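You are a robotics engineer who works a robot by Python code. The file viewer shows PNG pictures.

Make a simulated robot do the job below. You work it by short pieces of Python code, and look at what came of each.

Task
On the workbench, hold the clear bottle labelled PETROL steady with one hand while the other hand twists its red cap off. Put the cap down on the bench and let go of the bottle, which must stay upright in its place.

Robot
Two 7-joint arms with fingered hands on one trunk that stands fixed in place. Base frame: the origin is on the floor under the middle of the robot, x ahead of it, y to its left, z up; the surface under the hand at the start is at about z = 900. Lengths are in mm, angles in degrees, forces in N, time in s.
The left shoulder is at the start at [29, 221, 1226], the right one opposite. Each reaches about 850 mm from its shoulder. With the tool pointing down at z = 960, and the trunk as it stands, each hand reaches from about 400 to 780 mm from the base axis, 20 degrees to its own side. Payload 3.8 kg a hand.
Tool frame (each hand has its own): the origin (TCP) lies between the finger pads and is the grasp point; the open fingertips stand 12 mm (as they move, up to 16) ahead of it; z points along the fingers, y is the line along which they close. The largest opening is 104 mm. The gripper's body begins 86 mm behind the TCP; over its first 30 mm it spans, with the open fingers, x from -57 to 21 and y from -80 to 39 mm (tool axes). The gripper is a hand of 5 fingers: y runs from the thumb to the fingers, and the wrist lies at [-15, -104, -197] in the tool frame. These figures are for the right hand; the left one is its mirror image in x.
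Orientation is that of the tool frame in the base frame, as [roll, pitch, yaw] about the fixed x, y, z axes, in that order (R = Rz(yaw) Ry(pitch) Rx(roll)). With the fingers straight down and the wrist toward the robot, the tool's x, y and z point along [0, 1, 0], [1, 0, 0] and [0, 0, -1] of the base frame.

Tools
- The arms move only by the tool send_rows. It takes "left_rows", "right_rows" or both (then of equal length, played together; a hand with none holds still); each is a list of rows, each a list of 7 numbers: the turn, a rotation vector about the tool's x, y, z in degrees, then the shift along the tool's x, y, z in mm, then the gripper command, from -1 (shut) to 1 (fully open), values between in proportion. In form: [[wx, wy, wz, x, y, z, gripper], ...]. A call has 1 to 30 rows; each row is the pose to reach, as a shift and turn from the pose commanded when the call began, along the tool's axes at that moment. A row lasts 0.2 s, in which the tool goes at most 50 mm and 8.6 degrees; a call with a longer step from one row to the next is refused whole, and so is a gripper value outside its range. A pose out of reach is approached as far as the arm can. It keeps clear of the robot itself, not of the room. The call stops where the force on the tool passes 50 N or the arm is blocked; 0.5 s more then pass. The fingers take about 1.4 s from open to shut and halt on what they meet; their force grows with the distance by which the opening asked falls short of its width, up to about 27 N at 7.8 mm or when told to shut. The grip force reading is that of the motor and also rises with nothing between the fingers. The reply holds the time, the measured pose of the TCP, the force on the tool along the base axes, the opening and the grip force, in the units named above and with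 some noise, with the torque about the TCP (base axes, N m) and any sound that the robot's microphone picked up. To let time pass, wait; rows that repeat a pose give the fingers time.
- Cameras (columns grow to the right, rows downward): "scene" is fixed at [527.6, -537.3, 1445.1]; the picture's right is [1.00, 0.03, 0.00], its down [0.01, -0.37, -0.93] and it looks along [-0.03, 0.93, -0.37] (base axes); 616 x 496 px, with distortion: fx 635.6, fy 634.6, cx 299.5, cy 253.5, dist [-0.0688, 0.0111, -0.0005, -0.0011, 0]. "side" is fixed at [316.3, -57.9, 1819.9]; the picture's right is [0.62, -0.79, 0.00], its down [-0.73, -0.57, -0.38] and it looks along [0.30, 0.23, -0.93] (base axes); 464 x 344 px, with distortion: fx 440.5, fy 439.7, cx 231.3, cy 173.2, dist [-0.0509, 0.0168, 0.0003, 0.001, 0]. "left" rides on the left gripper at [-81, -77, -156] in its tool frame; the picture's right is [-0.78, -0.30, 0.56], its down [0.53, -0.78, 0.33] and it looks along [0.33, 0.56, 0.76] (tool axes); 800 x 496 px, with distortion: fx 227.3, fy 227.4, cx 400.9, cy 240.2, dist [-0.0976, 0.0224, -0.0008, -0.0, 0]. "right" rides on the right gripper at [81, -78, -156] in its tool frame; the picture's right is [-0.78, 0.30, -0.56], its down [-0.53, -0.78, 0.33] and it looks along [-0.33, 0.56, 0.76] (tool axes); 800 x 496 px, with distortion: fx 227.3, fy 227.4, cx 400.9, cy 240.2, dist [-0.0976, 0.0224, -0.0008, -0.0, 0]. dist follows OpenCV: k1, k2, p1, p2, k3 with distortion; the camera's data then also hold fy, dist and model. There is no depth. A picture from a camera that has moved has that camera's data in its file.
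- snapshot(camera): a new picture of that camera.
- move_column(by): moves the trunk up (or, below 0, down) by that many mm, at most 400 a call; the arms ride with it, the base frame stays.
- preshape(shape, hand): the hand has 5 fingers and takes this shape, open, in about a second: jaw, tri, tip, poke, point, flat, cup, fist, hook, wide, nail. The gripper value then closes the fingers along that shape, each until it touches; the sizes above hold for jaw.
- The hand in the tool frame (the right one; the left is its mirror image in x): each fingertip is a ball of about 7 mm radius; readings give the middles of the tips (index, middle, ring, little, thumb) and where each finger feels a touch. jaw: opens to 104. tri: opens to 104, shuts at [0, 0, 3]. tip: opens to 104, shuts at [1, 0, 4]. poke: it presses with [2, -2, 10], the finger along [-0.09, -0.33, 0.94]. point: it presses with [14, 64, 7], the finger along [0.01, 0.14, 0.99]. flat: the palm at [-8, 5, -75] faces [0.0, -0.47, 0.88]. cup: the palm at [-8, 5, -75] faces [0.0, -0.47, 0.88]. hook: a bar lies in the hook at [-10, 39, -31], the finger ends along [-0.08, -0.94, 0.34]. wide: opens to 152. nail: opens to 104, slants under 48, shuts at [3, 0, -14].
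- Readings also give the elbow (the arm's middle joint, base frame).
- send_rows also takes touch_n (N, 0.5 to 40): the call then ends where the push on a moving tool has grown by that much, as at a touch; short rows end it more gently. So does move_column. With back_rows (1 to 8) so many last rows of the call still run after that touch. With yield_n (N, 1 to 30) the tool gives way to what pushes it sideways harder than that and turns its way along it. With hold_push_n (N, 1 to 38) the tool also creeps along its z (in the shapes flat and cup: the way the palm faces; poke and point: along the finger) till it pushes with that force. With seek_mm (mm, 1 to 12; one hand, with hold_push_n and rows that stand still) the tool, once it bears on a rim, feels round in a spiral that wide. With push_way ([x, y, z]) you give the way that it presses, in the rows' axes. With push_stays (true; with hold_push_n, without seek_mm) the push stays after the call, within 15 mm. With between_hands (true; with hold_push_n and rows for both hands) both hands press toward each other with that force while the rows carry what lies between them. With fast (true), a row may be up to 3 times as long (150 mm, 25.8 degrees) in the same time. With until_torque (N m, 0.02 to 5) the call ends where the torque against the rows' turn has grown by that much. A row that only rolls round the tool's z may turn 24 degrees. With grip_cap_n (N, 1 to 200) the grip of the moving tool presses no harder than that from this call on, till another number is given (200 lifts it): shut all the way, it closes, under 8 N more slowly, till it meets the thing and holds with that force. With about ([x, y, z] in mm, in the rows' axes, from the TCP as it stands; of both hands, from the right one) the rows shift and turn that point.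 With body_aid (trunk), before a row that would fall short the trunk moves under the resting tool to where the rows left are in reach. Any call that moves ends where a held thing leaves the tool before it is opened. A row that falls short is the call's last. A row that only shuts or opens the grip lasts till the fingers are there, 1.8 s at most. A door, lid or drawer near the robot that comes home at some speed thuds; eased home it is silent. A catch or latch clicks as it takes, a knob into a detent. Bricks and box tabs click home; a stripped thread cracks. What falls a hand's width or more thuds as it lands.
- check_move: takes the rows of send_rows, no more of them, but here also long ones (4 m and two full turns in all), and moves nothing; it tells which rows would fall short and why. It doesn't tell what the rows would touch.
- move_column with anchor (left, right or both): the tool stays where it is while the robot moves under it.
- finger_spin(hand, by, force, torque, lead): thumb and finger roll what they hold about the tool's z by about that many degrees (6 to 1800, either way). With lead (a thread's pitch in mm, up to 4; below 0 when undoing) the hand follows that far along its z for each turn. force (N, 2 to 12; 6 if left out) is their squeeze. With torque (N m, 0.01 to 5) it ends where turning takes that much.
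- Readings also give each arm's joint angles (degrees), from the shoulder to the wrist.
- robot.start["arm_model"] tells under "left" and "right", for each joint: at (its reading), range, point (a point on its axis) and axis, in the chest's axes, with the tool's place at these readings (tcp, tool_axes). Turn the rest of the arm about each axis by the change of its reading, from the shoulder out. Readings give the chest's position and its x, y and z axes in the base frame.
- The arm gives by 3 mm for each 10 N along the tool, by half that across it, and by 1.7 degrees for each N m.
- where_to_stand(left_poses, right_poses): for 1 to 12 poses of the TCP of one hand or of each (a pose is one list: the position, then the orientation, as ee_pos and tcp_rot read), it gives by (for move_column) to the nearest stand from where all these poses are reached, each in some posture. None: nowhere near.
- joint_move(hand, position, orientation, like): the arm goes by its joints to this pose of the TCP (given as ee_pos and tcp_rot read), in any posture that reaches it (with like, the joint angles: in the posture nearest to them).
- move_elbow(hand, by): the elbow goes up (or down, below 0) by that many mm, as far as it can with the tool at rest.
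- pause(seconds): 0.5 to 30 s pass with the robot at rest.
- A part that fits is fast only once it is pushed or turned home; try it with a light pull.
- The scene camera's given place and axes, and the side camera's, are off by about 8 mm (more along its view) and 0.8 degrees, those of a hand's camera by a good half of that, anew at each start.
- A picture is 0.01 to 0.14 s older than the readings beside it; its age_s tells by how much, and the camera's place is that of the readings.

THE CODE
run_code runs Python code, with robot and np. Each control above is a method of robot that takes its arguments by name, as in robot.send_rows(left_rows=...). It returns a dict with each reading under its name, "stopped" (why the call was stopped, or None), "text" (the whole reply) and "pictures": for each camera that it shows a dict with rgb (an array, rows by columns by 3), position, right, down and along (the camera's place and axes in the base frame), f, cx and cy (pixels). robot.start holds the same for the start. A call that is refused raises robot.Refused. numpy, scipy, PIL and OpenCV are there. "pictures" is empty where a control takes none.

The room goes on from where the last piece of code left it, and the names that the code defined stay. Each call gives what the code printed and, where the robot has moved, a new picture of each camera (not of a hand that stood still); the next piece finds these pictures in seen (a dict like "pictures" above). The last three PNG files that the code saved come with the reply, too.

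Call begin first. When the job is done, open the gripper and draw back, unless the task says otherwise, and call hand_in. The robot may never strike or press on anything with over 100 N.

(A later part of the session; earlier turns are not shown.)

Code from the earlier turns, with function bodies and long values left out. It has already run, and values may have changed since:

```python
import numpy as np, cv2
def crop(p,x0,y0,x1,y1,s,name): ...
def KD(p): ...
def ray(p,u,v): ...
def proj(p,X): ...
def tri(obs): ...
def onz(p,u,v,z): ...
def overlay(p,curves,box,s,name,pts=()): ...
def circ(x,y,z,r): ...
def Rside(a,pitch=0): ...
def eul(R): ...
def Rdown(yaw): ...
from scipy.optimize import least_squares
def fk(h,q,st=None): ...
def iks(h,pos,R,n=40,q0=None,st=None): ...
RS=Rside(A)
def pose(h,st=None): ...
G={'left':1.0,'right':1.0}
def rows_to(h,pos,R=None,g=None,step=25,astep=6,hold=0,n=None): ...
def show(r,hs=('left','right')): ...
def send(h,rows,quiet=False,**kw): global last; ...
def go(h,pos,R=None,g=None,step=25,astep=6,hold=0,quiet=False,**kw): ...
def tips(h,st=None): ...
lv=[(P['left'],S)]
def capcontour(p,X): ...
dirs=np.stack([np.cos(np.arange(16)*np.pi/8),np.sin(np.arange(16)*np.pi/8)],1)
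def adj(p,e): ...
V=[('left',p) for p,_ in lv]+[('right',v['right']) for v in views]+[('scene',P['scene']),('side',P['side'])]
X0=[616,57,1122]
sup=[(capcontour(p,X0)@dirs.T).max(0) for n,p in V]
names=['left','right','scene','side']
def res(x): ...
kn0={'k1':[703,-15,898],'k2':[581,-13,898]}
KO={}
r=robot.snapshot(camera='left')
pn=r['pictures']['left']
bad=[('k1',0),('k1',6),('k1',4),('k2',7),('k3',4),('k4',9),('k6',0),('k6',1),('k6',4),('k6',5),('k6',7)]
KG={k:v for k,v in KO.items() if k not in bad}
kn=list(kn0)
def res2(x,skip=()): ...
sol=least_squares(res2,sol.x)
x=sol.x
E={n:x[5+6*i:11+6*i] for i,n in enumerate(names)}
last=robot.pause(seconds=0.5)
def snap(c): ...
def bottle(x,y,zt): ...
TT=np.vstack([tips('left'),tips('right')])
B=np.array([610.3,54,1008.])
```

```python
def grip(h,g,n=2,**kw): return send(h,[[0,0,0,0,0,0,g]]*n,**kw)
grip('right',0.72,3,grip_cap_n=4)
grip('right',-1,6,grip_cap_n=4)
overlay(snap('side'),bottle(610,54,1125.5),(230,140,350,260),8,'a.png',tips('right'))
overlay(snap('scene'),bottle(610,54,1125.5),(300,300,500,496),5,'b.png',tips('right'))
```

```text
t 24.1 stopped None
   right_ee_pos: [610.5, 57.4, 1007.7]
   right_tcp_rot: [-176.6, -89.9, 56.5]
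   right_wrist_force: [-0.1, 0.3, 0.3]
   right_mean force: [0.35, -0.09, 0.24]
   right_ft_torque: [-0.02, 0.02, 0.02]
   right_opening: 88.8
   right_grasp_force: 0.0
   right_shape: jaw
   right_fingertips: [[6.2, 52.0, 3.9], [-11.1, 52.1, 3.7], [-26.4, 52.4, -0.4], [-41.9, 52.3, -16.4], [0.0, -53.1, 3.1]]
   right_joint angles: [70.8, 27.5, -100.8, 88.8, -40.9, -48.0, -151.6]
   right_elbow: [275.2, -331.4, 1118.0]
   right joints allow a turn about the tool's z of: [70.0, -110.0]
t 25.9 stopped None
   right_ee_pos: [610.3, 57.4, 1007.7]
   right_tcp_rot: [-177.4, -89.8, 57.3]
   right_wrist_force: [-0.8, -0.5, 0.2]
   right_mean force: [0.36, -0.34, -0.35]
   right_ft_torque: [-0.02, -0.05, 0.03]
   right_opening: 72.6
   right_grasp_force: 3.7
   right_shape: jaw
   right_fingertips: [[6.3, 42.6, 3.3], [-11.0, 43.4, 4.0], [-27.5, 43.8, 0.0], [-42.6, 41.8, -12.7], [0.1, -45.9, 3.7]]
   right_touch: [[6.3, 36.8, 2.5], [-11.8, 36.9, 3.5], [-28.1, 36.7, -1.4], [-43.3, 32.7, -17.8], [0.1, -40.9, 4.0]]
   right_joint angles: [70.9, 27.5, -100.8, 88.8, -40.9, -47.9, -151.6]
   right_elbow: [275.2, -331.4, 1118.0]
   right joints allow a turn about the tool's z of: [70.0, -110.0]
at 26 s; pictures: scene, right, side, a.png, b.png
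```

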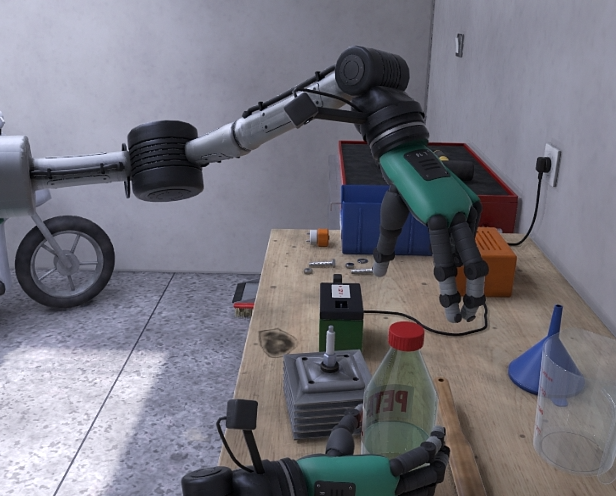

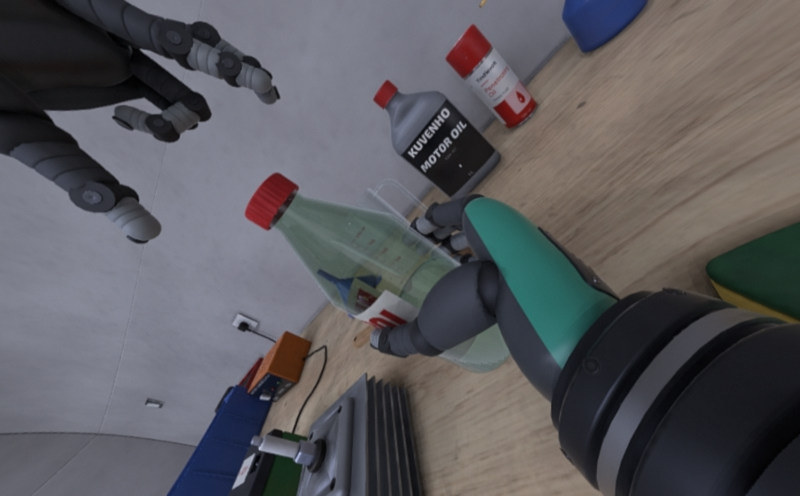

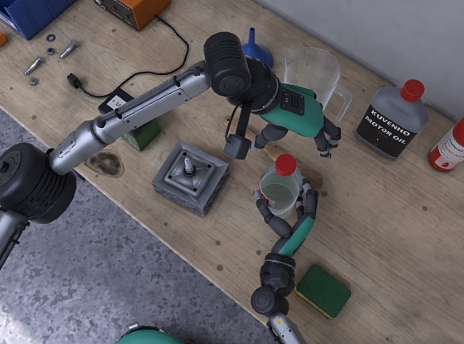

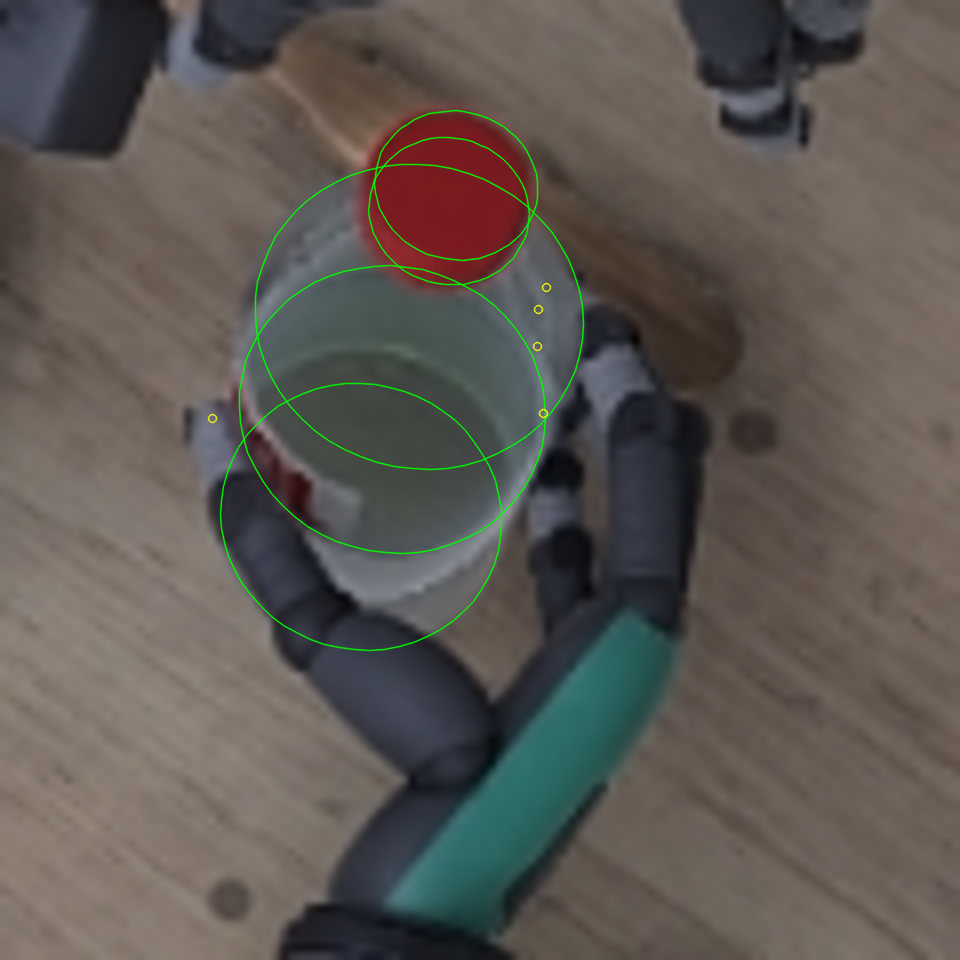

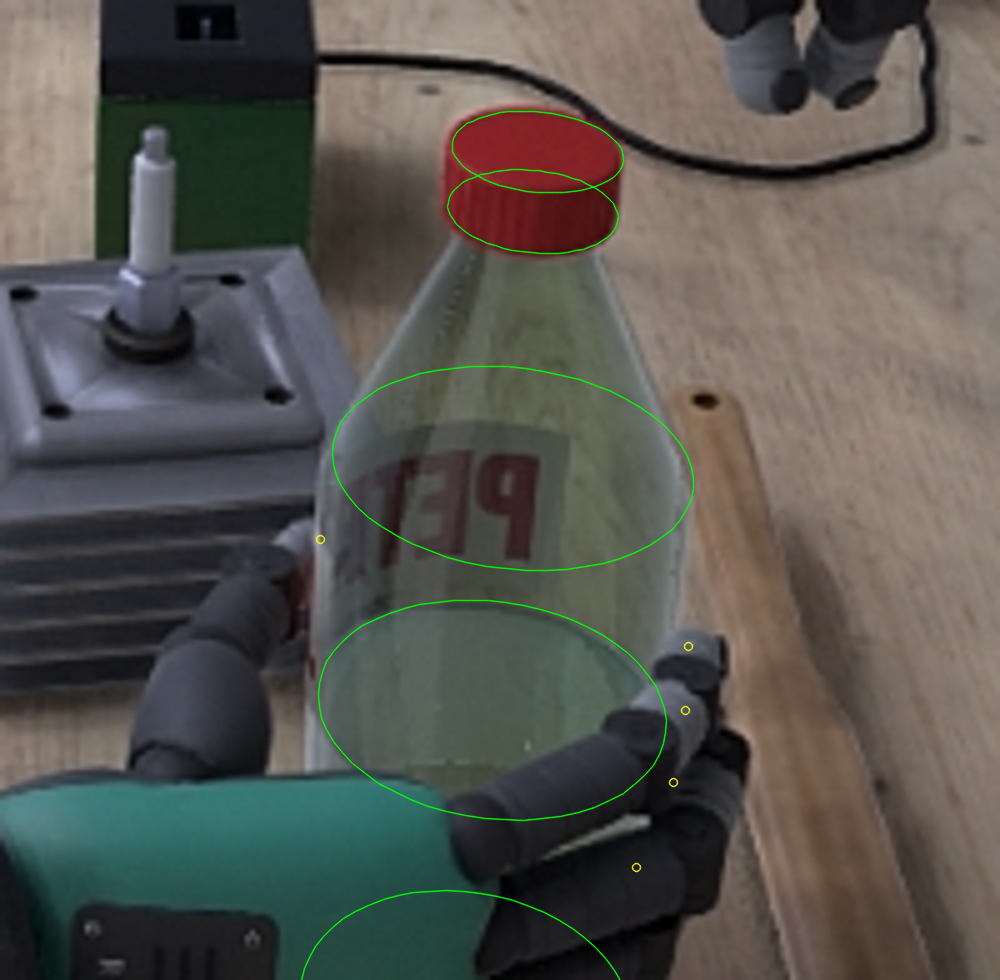

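```python
def fitcap(cams=('left','right','scene','side'),X=None):
    X=np.array([610,54,1125.5]) if X is None else np.array(X,float)
    ps=[snap(c) for c in cams];ss=[(capcontour(p,X-[0,0,5])@dirs.T).max(0) for p in ps]
    def rs(x):
        pts=np.vstack([circ(x[0],x[1],x[2],17.5),circ(x[0],x[1],x[2]-14,17.5)])
        return np.concatenate([(proj(p,pts)@dirs.T).max(0)-s for p,s in zip(ps,ss)])
    s=least_squares(rs,X,loss='soft_l1');return s.x,np.sqrt((s.fun.reshape(len(cams),-1)**2).mean(1))
print(fitcap())
grip('right',-1,4,grip_cap_n=12,quiet=True);print(last['right_opening'],last['right_grasp_force'],last['right_mean force'],fitcap())
grip('right',-1,5,grip_cap_n=25);print(fitcap())
```

```text
(array([ 608.8,   55. , 1125.7]), array([0.5, 0.4, 0.4, 0.3]))
73.5 12.5 [-0.58, -0.16, -0.12] (array([ 609. ,   55.2, 1125.6]), array([0.6, 0.5, 0.4, 0.3]))
t 28.3 stopped None
   right_ee_pos: [610.7, 57.1, 1007.9]
   right_tcp_rot: [50.3, -89.9, -170.6]
   right_wrist_force: [-1.0, -0.3, 0.9]
   right_mean force: [-0.26, -0.01, 0.18]
   right_ft_torque: [-0.1, -0.03, -0.04]
   right_opening: 72.7
   right_grasp_force: 25.1
   right_shape: jaw
   right_fingertips: [[5.5, 41.8, 3.3], [-11.9, 41.9, 4.5], [-28.4, 42.5, -0.1], [-43.7, 40.9, -13.0], [0.7, -45.3, 2.5]]
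   right_touch: [[6.3, 37.0, 3.4], [-10.7, 36.2, 2.6], [-28.1, 38.2, 0.2], [-43.2, 34.3, -16.1], [1.1, -40.4, 2.9]]
   right_joint angles: [70.8, 27.5, -100.8, 88.6, -41.3, -48.0, -151.3]
   right_elbow: [274.7, -330.5, 1120.0]
   right joints allow a turn about the tool's z of: [70.0, -110.0]
(array([ 610.2,   54.5, 1125.4]), array([0.9, 0.6, 0.6, 0.2]))
at 28 s; pictures: scene, side
```

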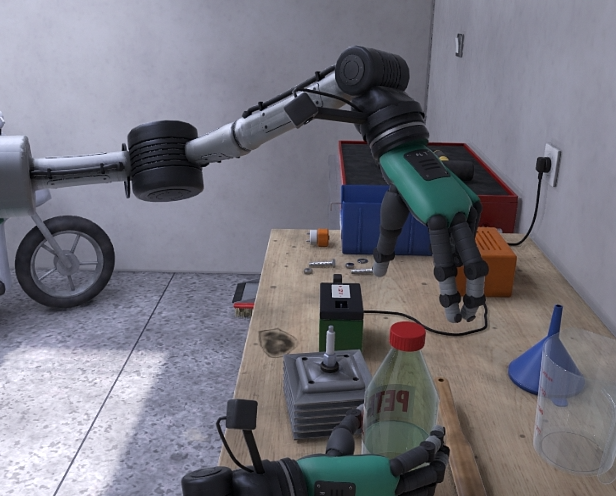

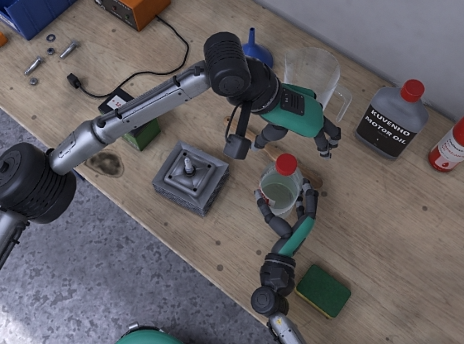

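```python
C=np.array([610.1,54.4,1122.5])
go('left',C+[0,0,30],Rdown(35),g=0.15,step=8,hold=4,quiet=True)
last=robot.pause(seconds=0.5)
go('left',C,Rdown(35),step=5,hold=2,touch_n=3)
TT=tips('left')
overlay(snap('scene'),bottle(610,54.4,1125.5)[:2],(350,280,470,400),8,'a.png',TT)
overlay(snap('left'),bottle(610,54.4,1125.5)[:2],(340,220,460,340),8,'b.png',TT)
overlay(snap('right'),bottle(610,54.4,1125.5)[:2],(190,130,350,290),6,'c.png',TT)
```

```text
t 32.8 stopped None
   left_ee_pos: [608.9, 53.2, 1123.7]
   left_tcp_rot: [180.0, -0.1, 34.9]
   left_wrist_force: [-0.6, -0.5, -0.1]
   left_mean force: [0.01, 0.17, 0.02]
   left_ft_torque: [0.0, 0.03, 0.01]
   left_opening: 58.7
   left_grasp_force: 0.1
   left_shape: tri
   left_fingertips: [[-8.7, 36.8, 3.2], [8.6, 37.3, 3.7], [24.7, -7.3, -56.1], [35.9, -7.5, -62.3], [0.3, -37.2, 2.1]]
   left_joint angles: [85.5, 24.5, -59.7, 68.8, 82.1, -76.1, -15.5]
   left_elbow: [302.3, 316.5, 1206.2]
   left joints allow a turn about the tool's z of: [40.0, -130.0]
at 33 s; pictures: scene, left, side, a.png, b.png, c.png
```

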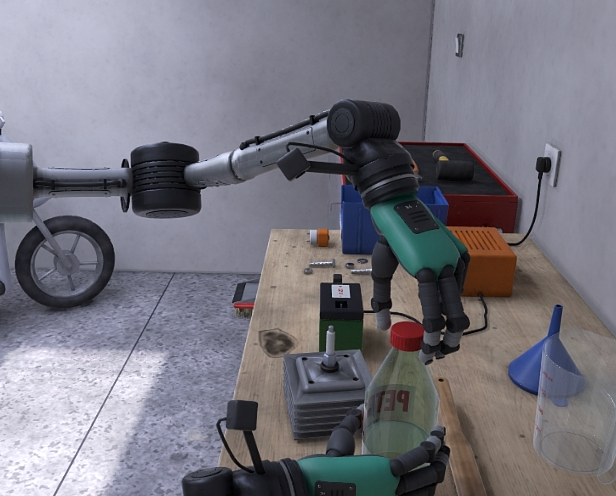

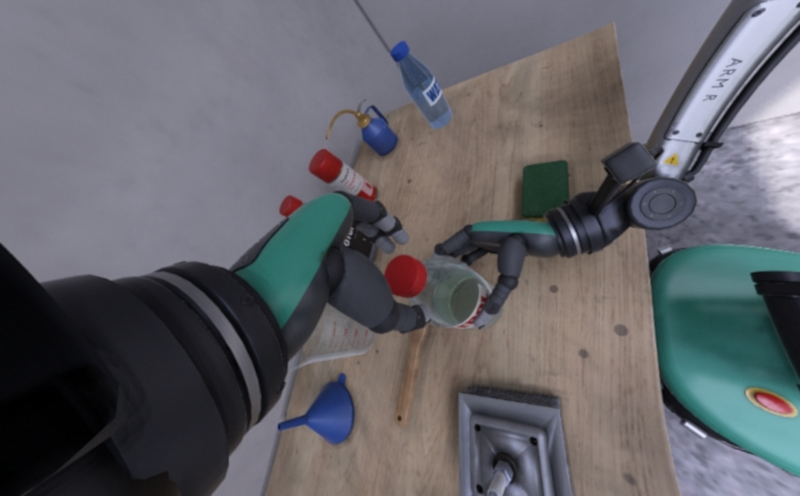

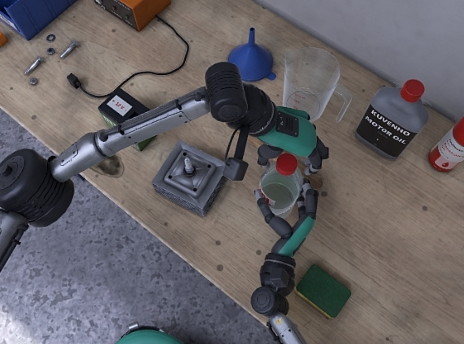

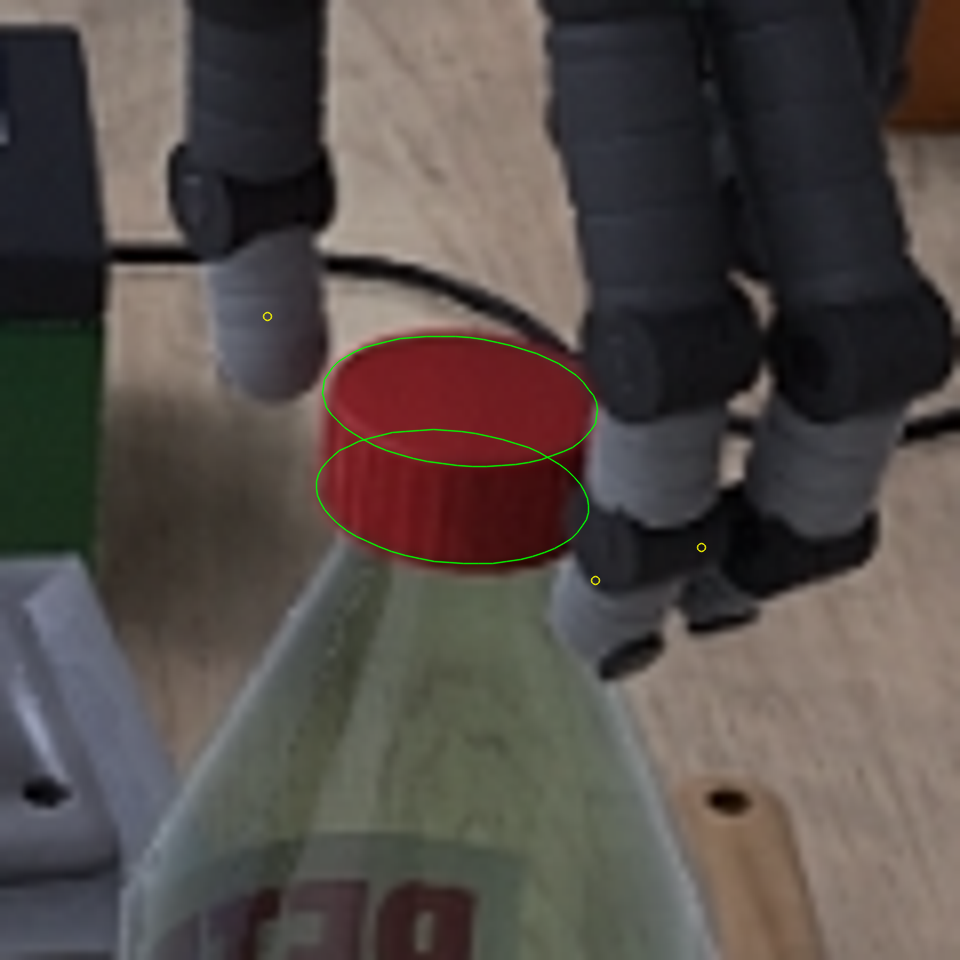

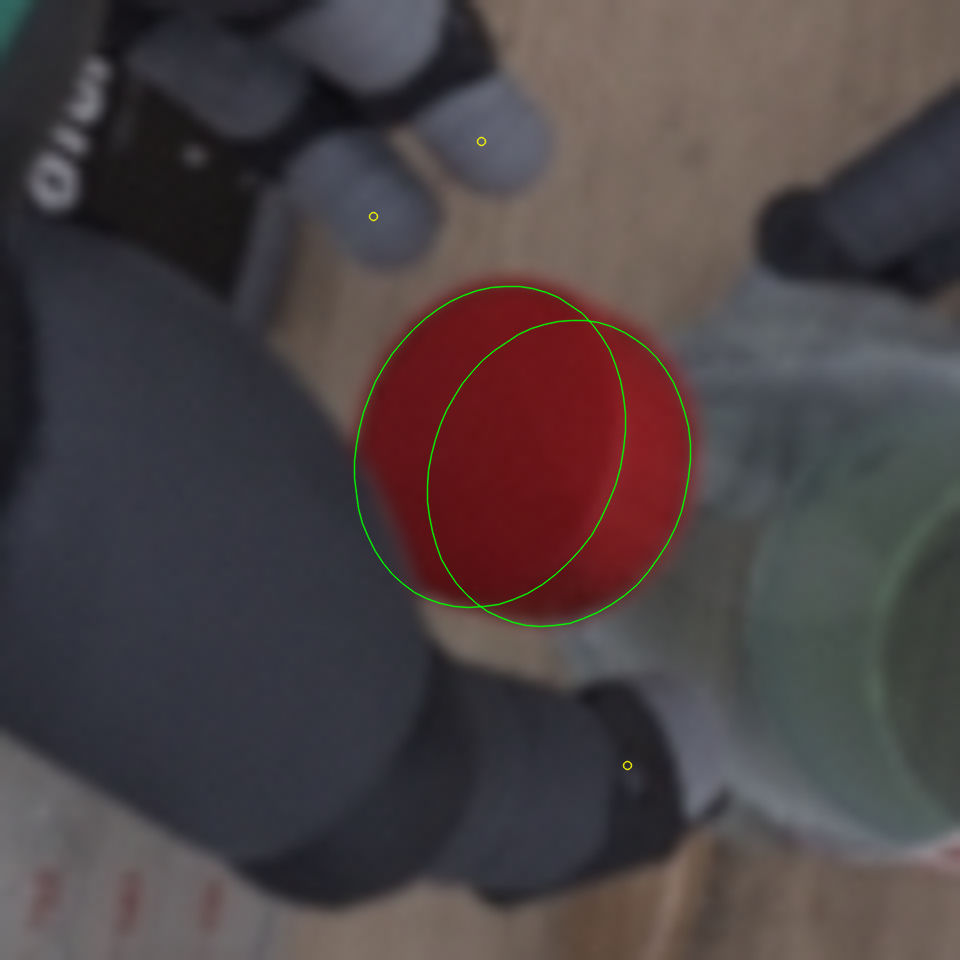

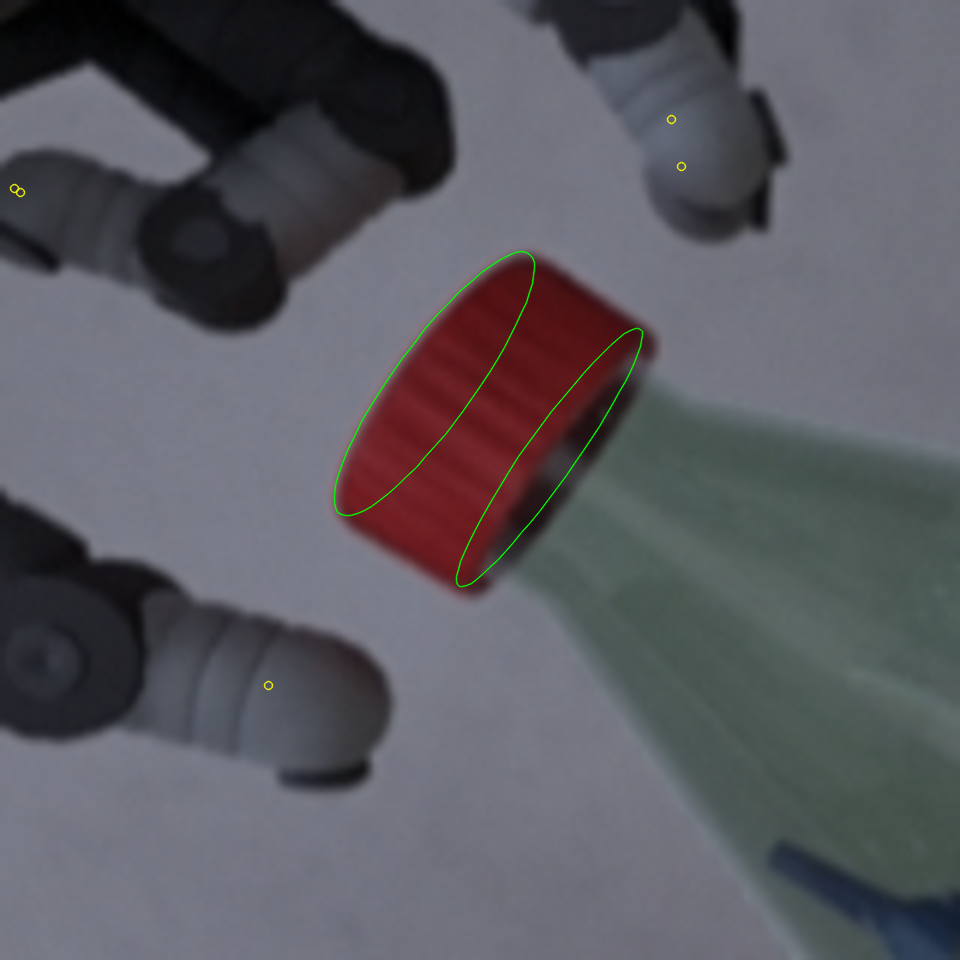

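```python
def brief(r=None):
    r=r or last
    print('t',r['time'],r['stopped'])
    for h in('left','right'):
        print('  ',h,r[h+'_ee_pos'],r[h+'_tcp_rot'],'F',r.get(h+'_mean force',r[h+'_wrist_force']),'T',r[h+'_ft_torque'],'op',r[h+'_opening'],r[h+'_grasp_force'])
    print('   Ltips',r['left_fingertips'][:2],r['left_fingertips'][4],'touch',r.get('left_touch'))
    for l in r['text'].split('\n'):
        if not l.startswith(('left_','right_','time','chest','trunk','left joints','right joints')): print('   *',l)
go('left',[610.3,54.2,1121.5],Rdown(35),n=None,hold=3,quiet=True) if False else go('left',[610.3,54.2,1121.5],Rdown(35),hold=3,quiet=True)
brief()
grip('left',-1,7,grip_cap_n=4,quiet=True);brief()
TT=tips('left')
overlay(snap('left'),bottle(610,54.4,1125.5)[:2],(340,220,460,340),8,'b.png',TT)
overlay(snap('right'),bottle(610,54.4,1125.5)[:2],(190,130,350,290),6,'c.png',TT)
```

```text
t 33.7 None
   left [610.9, 54.7, 1121.7] [180.0, -0.1, 34.9] F [-0.28, -0.3, 0.04] T [0.02, 0.0, 0.02] op 58.7 0.1
   right [610.8, 57.3, 1008.0] [-5.2, -89.7, -114.9] F [-0.12, -0.07, 0.06] T [-0.05, -0.02, -0.02] op 72.7 25.0
   Ltips [[-8.7, 36.8, 3.2], [8.6, 37.3, 3.7]] [0.3, -37.2, 2.1] touch None
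t 36.3 None
   left [610.6, 54.7, 1121.3] [-179.5, 0.2, 34.8] F [0.08, 0.2, 0.29] T [0.01, 0.01, 0.05] op 29.3 3.8
   right [610.8, 57.3, 1008.2] [-24.1, -89.7, -96.1] F [-0.28, -0.09, -0.03] T [-0.05, -0.03, -0.03] op 72.1 25.2
   Ltips [[-7.9, 19.9, 4.6], [9.1, 19.6, 4.3]] [0.3, -24.9, 3.1] touch [[-7.0, 15.2, 4.2], [6.3, 14.9, 3.3], None, None, [0.6, -19.3, 3.7]]
at 36 s; pictures: scene, left, side, b.png, c.png
```

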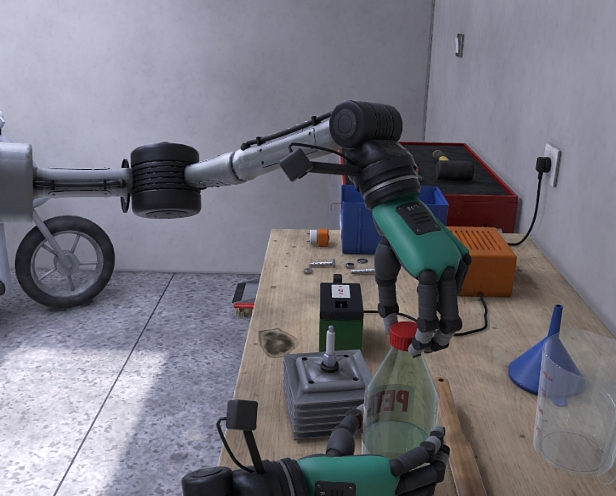

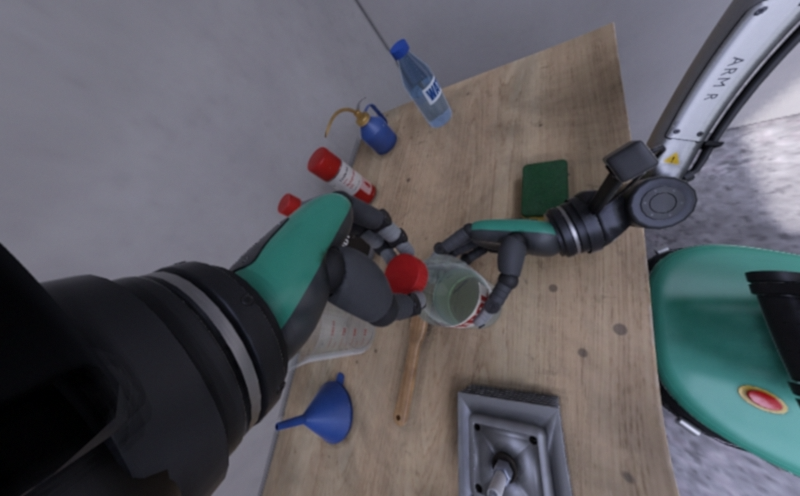

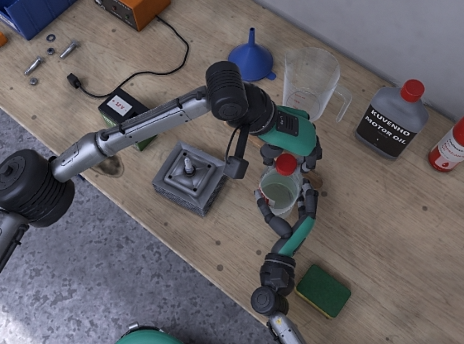

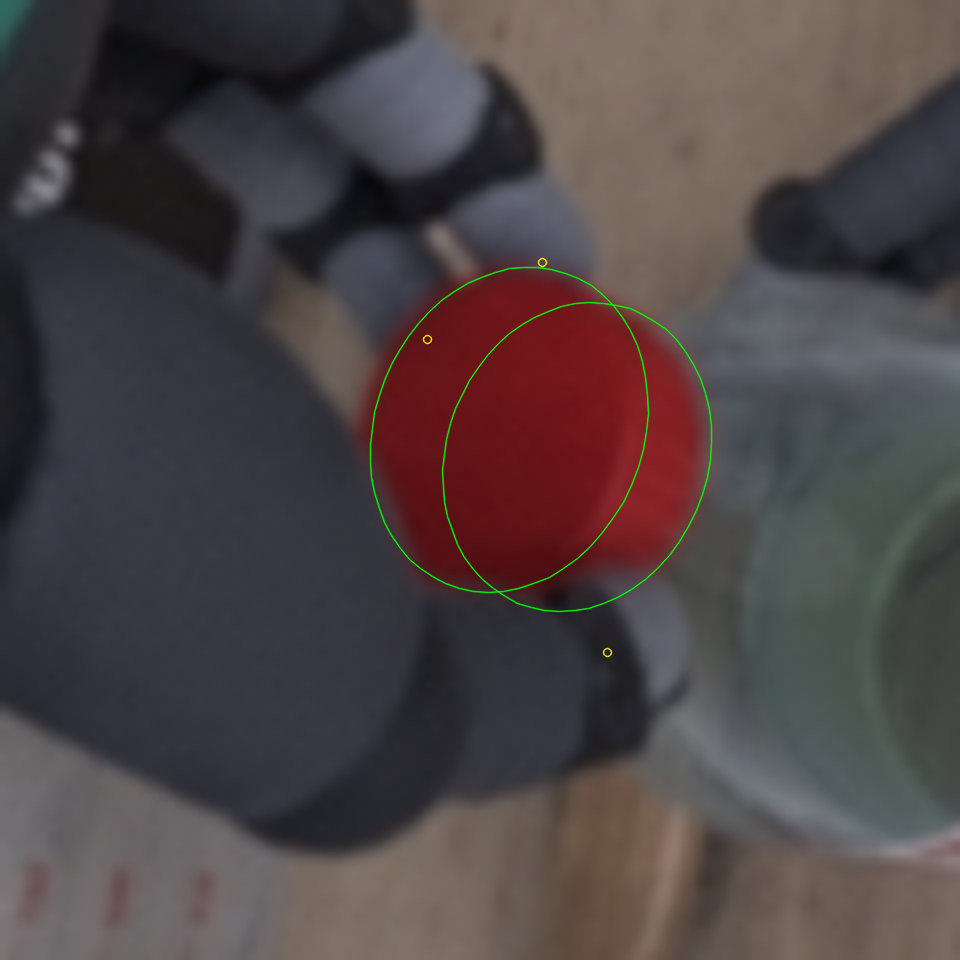

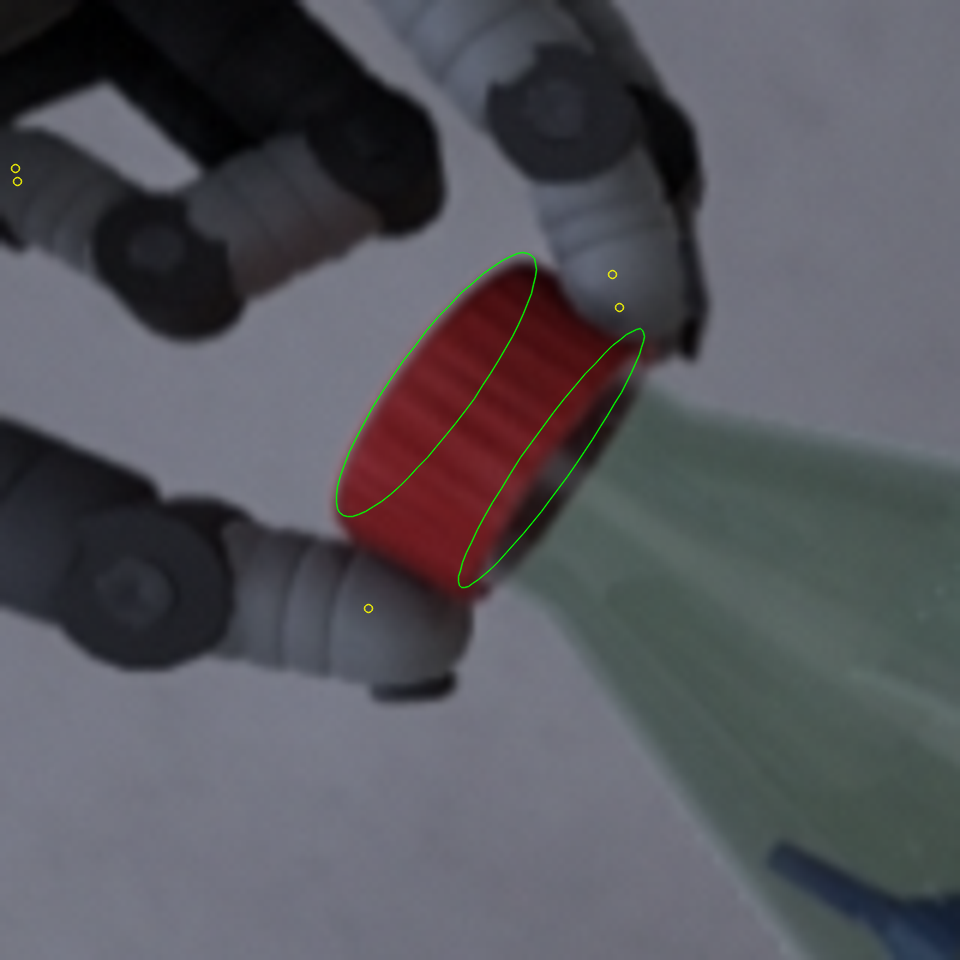

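```python
grip('left',-1,4,grip_cap_n=14,quiet=True);brief()
grip('left',-1,4,grip_cap_n=25,quiet=True);brief()
ref=snap('side')
def twist(deg,step=3,lead=3.0,about=(0.3,-1.5,0),hold=2,**kw):
    n=int(np.ceil(abs(deg)/step))
    rows=[[0,0,-deg*k/n,0,0,-lead*deg*k/n/360,G['left']] for k in range(1,n+1)]
    return send('left',rows+[rows[-1]]*hold,quiet=True,about=list(about),**kw)
twist(10,step=2,until_torque=1.5);brief()
twist(10,step=2,until_torque=1.5);brief()
TT=tips('left')
overlay(snap('scene'),bottle(610,54.4,1125.5)[:2],(320,290,480,470),5,'a.png',TT)
overlay(snap('right'),bottle(610,54.4,1125.5)[:2],(190,130,350,290),6,'c.png',TT)
```

```text
t 37.2 None
   left [610.5, 54.5, 1121.3] [-179.6, 0.2, 34.8] F [-0.01, 0.49, 0.22] T [-0.02, -0.02, -0.03] op 27.7 13.9
   right [610.8, 57.0, 1008.2] [-24.1, -89.7, -96.1] F [-0.2, -0.71, -0.02] T [-0.07, 0.0, -0.04] op 72.1 24.8
   Ltips [[-9.5, 20.0, 4.3], [9.1, 19.6, 4.3]] [-1.1, -24.2, 3.3] touch [[-6.6, 15.6, 4.4], [6.6, 15.1, 3.6], None, None, [0.5, -18.9, 2.8]]
t 38.1 None
   left [610.5, 54.7, 1121.3] [-179.5, 0.2, 34.8] F [-0.4, 0.27, 0.21] T [0.01, -0.03, 0.01] op 24.2 24.7
   right [610.9, 57.1, 1008.2] [-24.1, -89.7, -96.1] F [0.66, -0.93, 0.16] T [-0.06, 0.01, -0.02] op 72.1 25.1
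   Ltips [[-8.2, 18.9, 4.1], [9.3, 18.9, 4.2]] [-0.6, -23.1, 3.3] touch [[-7.4, 14.9, 4.8], [7.4, 16.0, 3.1], None, None, [-0.3, -19.4, 2.9]]
t 39.9 None
   left [608.3, 54.2, 1121.2] [180.0, 0.3, 44.8] F [-0.76, -0.86, 1.24] T [-0.02, -0.01, -0.21] op 22.7 25.6
   right [610.8, 57.1, 1008.2] [29.5, -89.8, -149.4] F [1.12, -0.39, 0.08] T [-0.17, -0.06, 0.15] op 71.0 25.1
   Ltips [[-9.7, 17.2, 4.2], [8.6, 19.9, 4.3]] [2.6, -23.2, 3.2] touch [[-7.9, 15.2, 3.6], [6.9, 15.6, 4.3], None, None, [2.3, -18.0, 3.0]]
t 41.4 None
   left [611.3, 53.7, 1120.5] [-179.8, 0.1, 54.3] F [-0.73, -0.68, 0.53] T [-0.03, 0.01, -0.47] op 22.6 24.6
   right [610.6, 57.5, 1008.2] [-46.5, -89.9, -73.0] F [2.04, -0.19, -0.34] T [-0.1, -0.06, 0.4] op 70.9 24.8
   Ltips [[-10.8, 18.0, 3.7], [9.7, 19.7, 3.7]] [2.6, -23.2, 3.2] touch [[-7.3, 15.3, 4.4], [8.0, 15.9, 4.3], None, None, [2.4, -17.9, 3.0]]
at 41 s; pictures: scene, left, side, a.png, c.png
```

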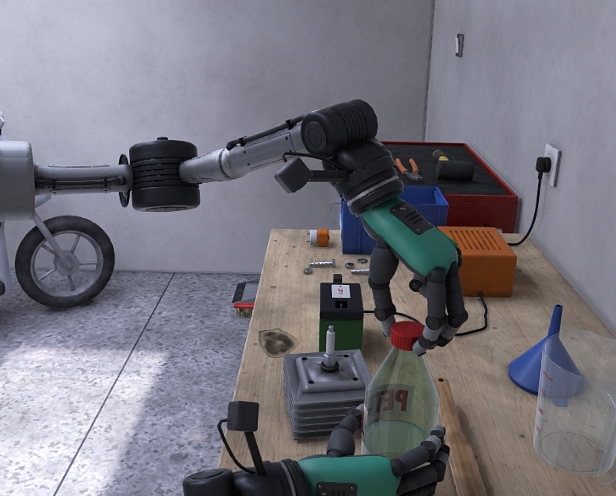

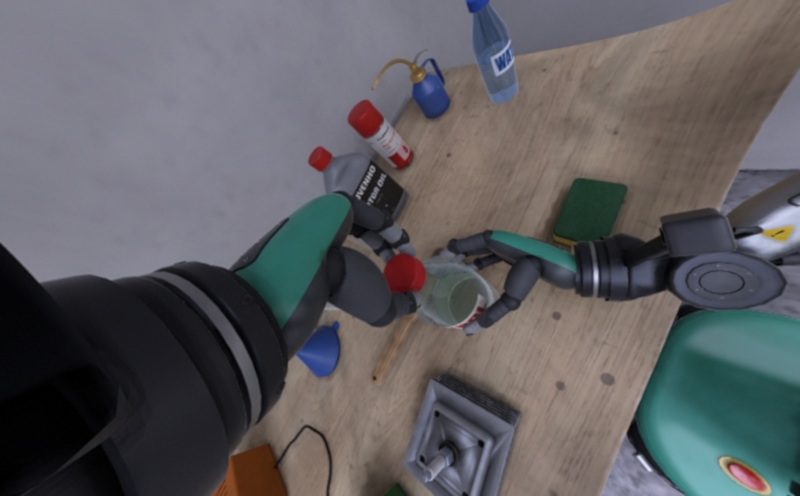

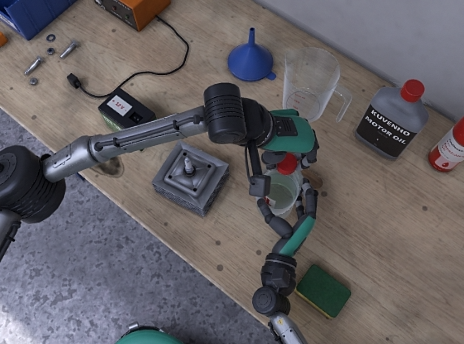

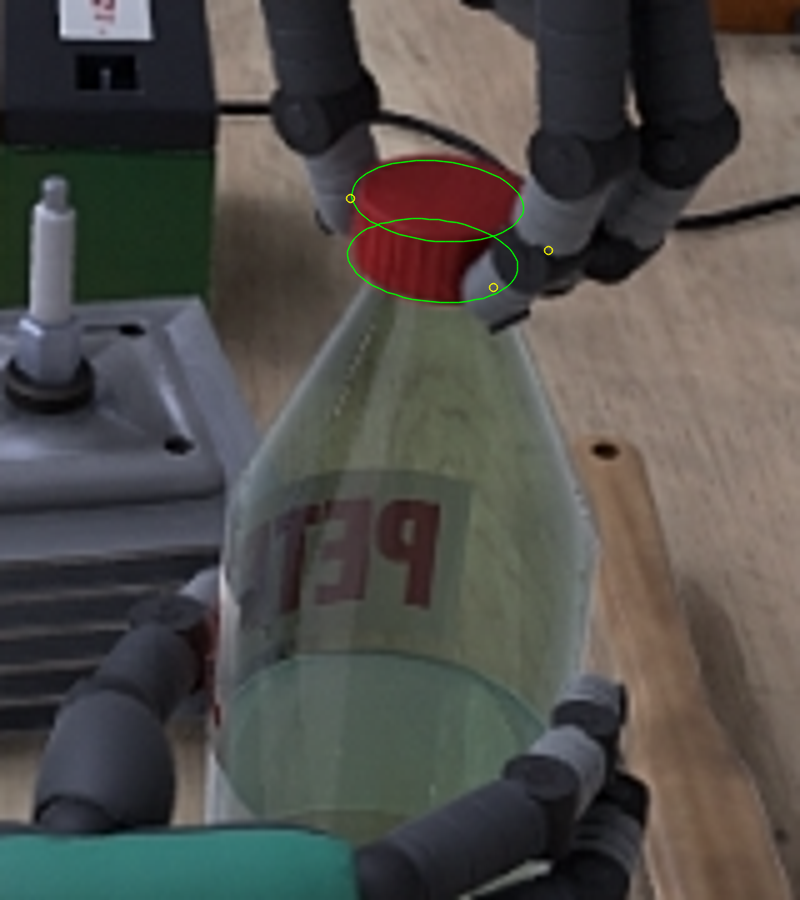

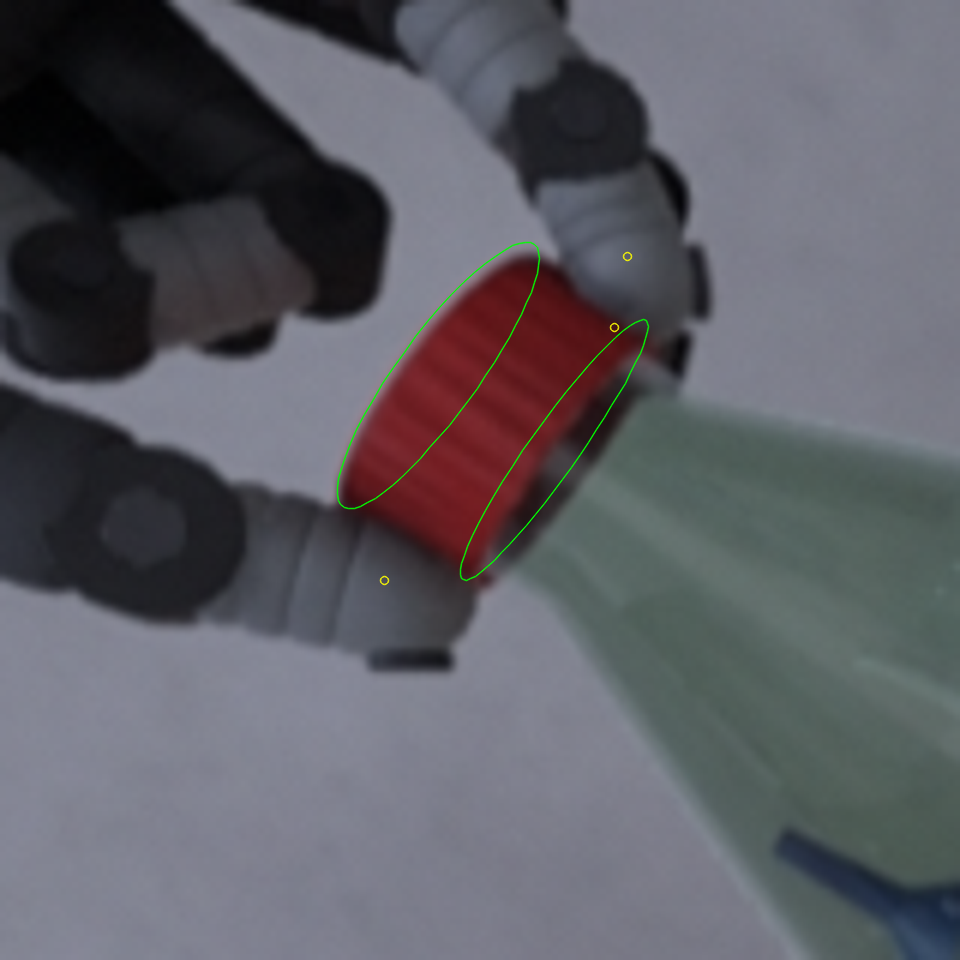

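```python
for i in range(3):
    twist(8,step=2,until_torque=1.0);brief()
    if abs(last['left_ft_torque'][2])>1.2: break
TT=tips('left')
overlay(snap('scene'),bottle(610,54.4,1125.5)[:2],(320,290,480,470),5,'a.png',TT)
overlay(snap('right'),bottle(610,54.4,1125.5)[:2],(190,130,350,290),6,'c.png',TT)
```

```text
t 43.0 None
   left [609.9, 56.6, 1120.5] [-180.0, 0.3, 63.1] F [0.67, 1.53, 1.04] T [0.02, 0.0, 0.06] op 22.6 25.3
   right [610.3, 56.8, 1008.2] [49.1, -89.8, -169.2] F [-0.51, -2.31, 1.21] T [-0.09, -0.07, -0.02] op 70.7 25.1
   Ltips [[-9.0, 20.9, 3.1], [9.5, 17.6, 3.8]] [-5.5, -22.2, 4.3] touch [[-9.1, 16.0, 4.1], [7.4, 14.9, 3.1], None, None, [-4.1, -18.9, 2.8]]
t 44.5 None
   left [610.3, 56.5, 1120.2] [-179.9, 0.2, 71.1] F [-1.55, 0.16, 0.54] T [0.04, 0.02, 0.02] op 22.4 24.8
   right [610.7, 57.5, 1008.0] [39.6, -89.9, -159.7] F [1.37, -0.16, 0.69] T [-0.06, 0.0, 0.05] op 70.8 25.0
   Ltips [[-10.7, 18.2, 4.6], [8.2, 19.8, 4.8]] [0.5, -22.3, 2.9] touch [[-8.9, 14.7, 4.7], [7.1, 16.2, 3.9], None, None, [0.9, -18.1, 2.8]]
t 45.8 None
   left [611.4, 55.8, 1120.9] [-179.9, 0.2, 78.8] F [-0.75, 0.24, 0.34] T [0.0, 0.05, -0.06] op 22.1 25.0
   right [610.8, 57.3, 1008.1] [-46.3, -89.7, -73.8] F [1.1, 0.28, 0.2] T [-0.04, 0.05, 0.03] op 70.7 25.1
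   Ltips [[-9.8, 18.6, 4.1], [7.9, 18.7, 4.4]] [-1.6, -22.7, 2.1] touch [[-9.2, 14.5, 4.4], [6.2, 14.5, 4.2], None, None, [-0.9, -19.4, 2.9]]
at 46 s; pictures: scene, left, side, a.png, c.png
```

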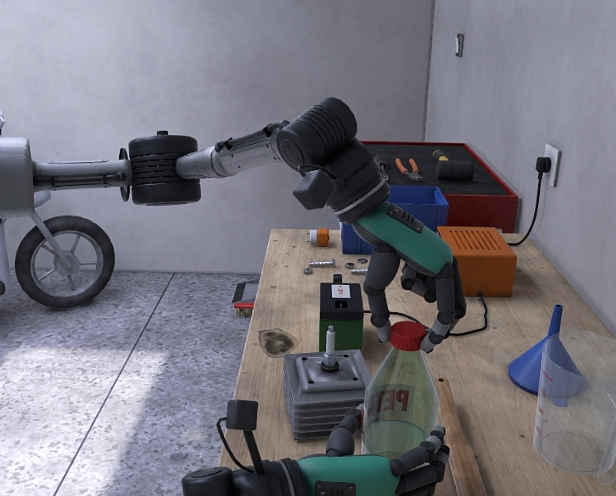

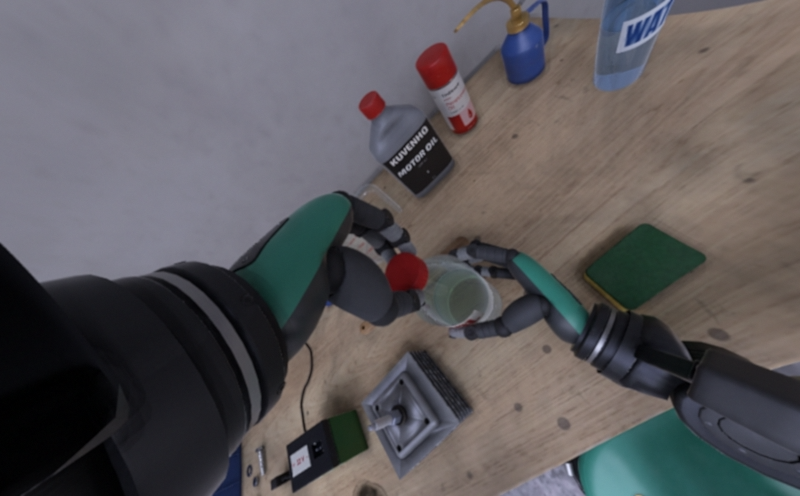

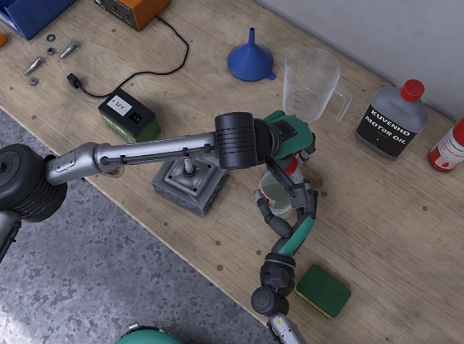

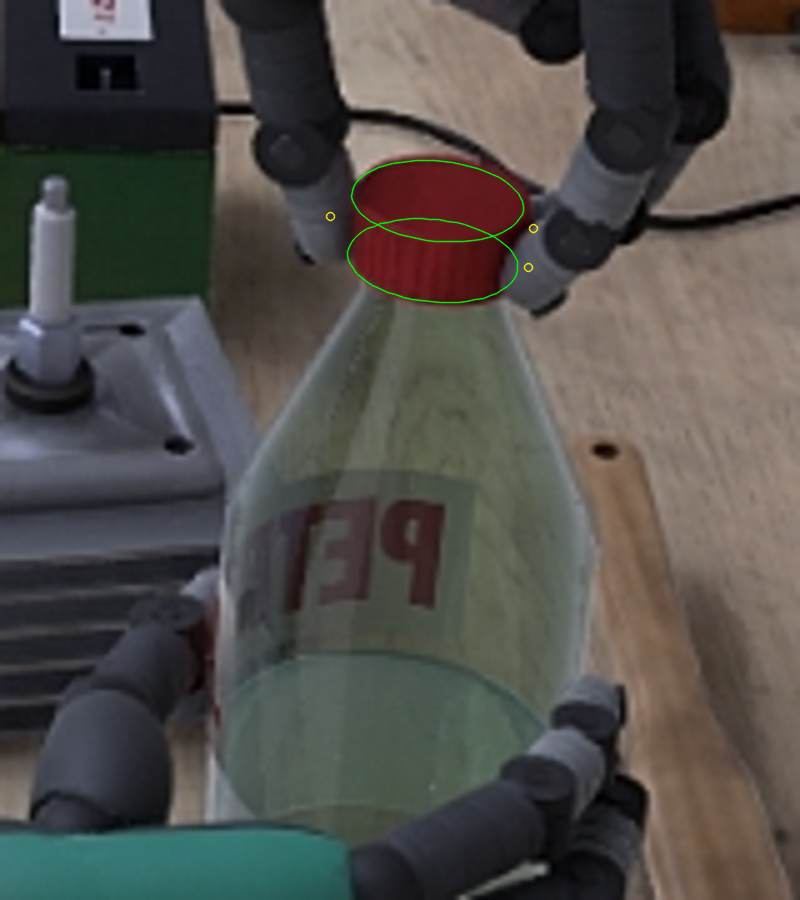

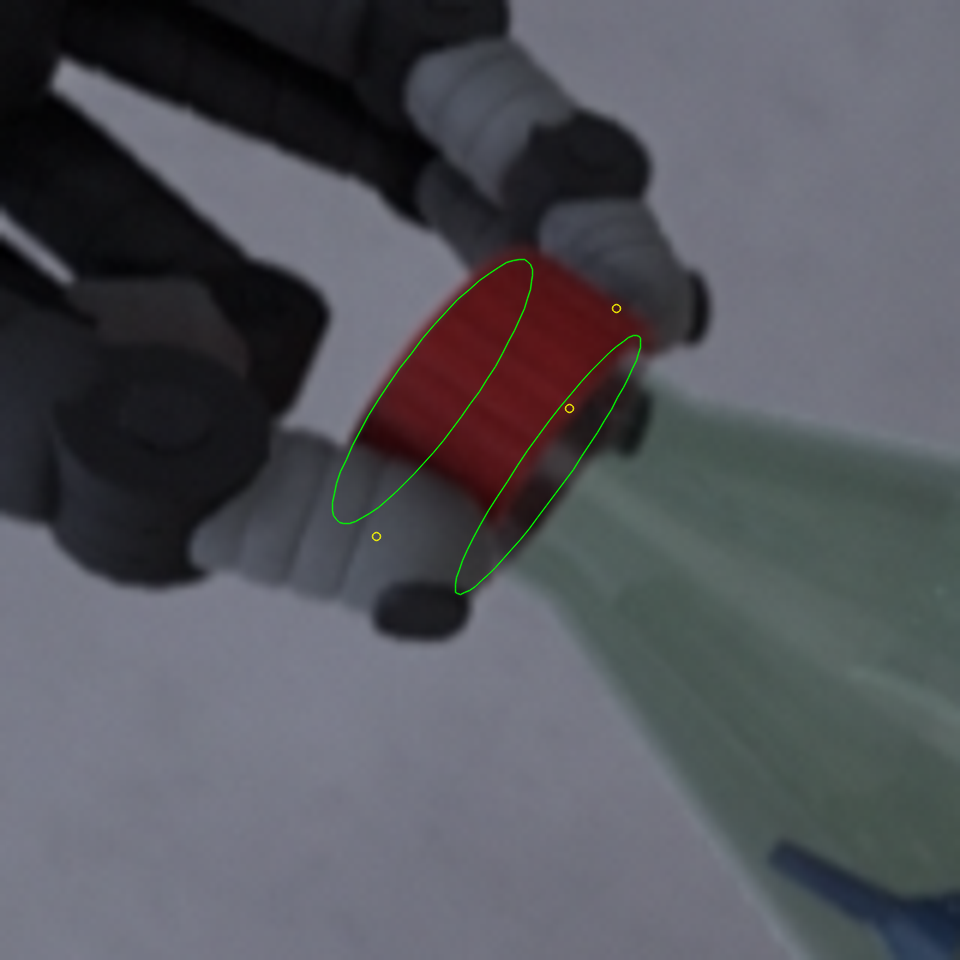

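```python
grip('left',-1,3,grip_cap_n=12,quiet=True);brief()
twist(56,step=4,until_torque=0.6,about=(-0.3,-1.5,0));brief()
TT=tips('left')
overlay(snap('scene'),bottle(610,54.4,1125.5)[:2],(320,290,480,470),5,'a.png',TT)
overlay(snap('right'),bottle(610,54.4,1125.5)[:2],(190,130,350,290),6,'c.png',TT)
```

```text
t 47.5 None
   left [611.4, 55.8, 1120.9] [-179.8, 0.1, 79.1] F [-0.86, 0.41, 0.77] T [-0.02, -0.03, -0.05] op 26.6 12.0
   right [610.5, 57.5, 1008.1] [8.3, -89.9, -128.3] F [1.03, -0.13, 0.3] T [-0.07, 0.0, 0.05] op 70.7 24.9
   Ltips [[-7.8, 18.6, 3.5], [9.2, 18.6, 4.1]] [-1.4, -24.1, 2.9] touch [[-6.1, 15.0, 4.4], [6.9, 15.3, 4.1], None, None, [-2.0, -18.6, 2.6]]
t 50.8 None
   left [609.3, 57.7, 1121.0] [-180.0, 0.1, 135.1] F [-0.66, 0.15, 0.61] T [0.04, 0.02, -0.05] op 26.8 12.5
   right [610.5, 57.5, 1008.1] [8.3, -89.9, -128.3] F [0.89, -0.13, 0.77] T [-0.06, 0.0, 0.03] op 70.6 24.9
   Ltips [[-7.8, 18.6, 3.5], [9.2, 18.6, 4.1]] [-0.1, -23.4, 2.9] touch [[-7.6, 14.5, 4.2], [7.6, 14.6, 4.1], None, None, [-0.2, -18.7, 2.3]]
at 51 s; pictures: scene, left, side, a.png, c.png
```

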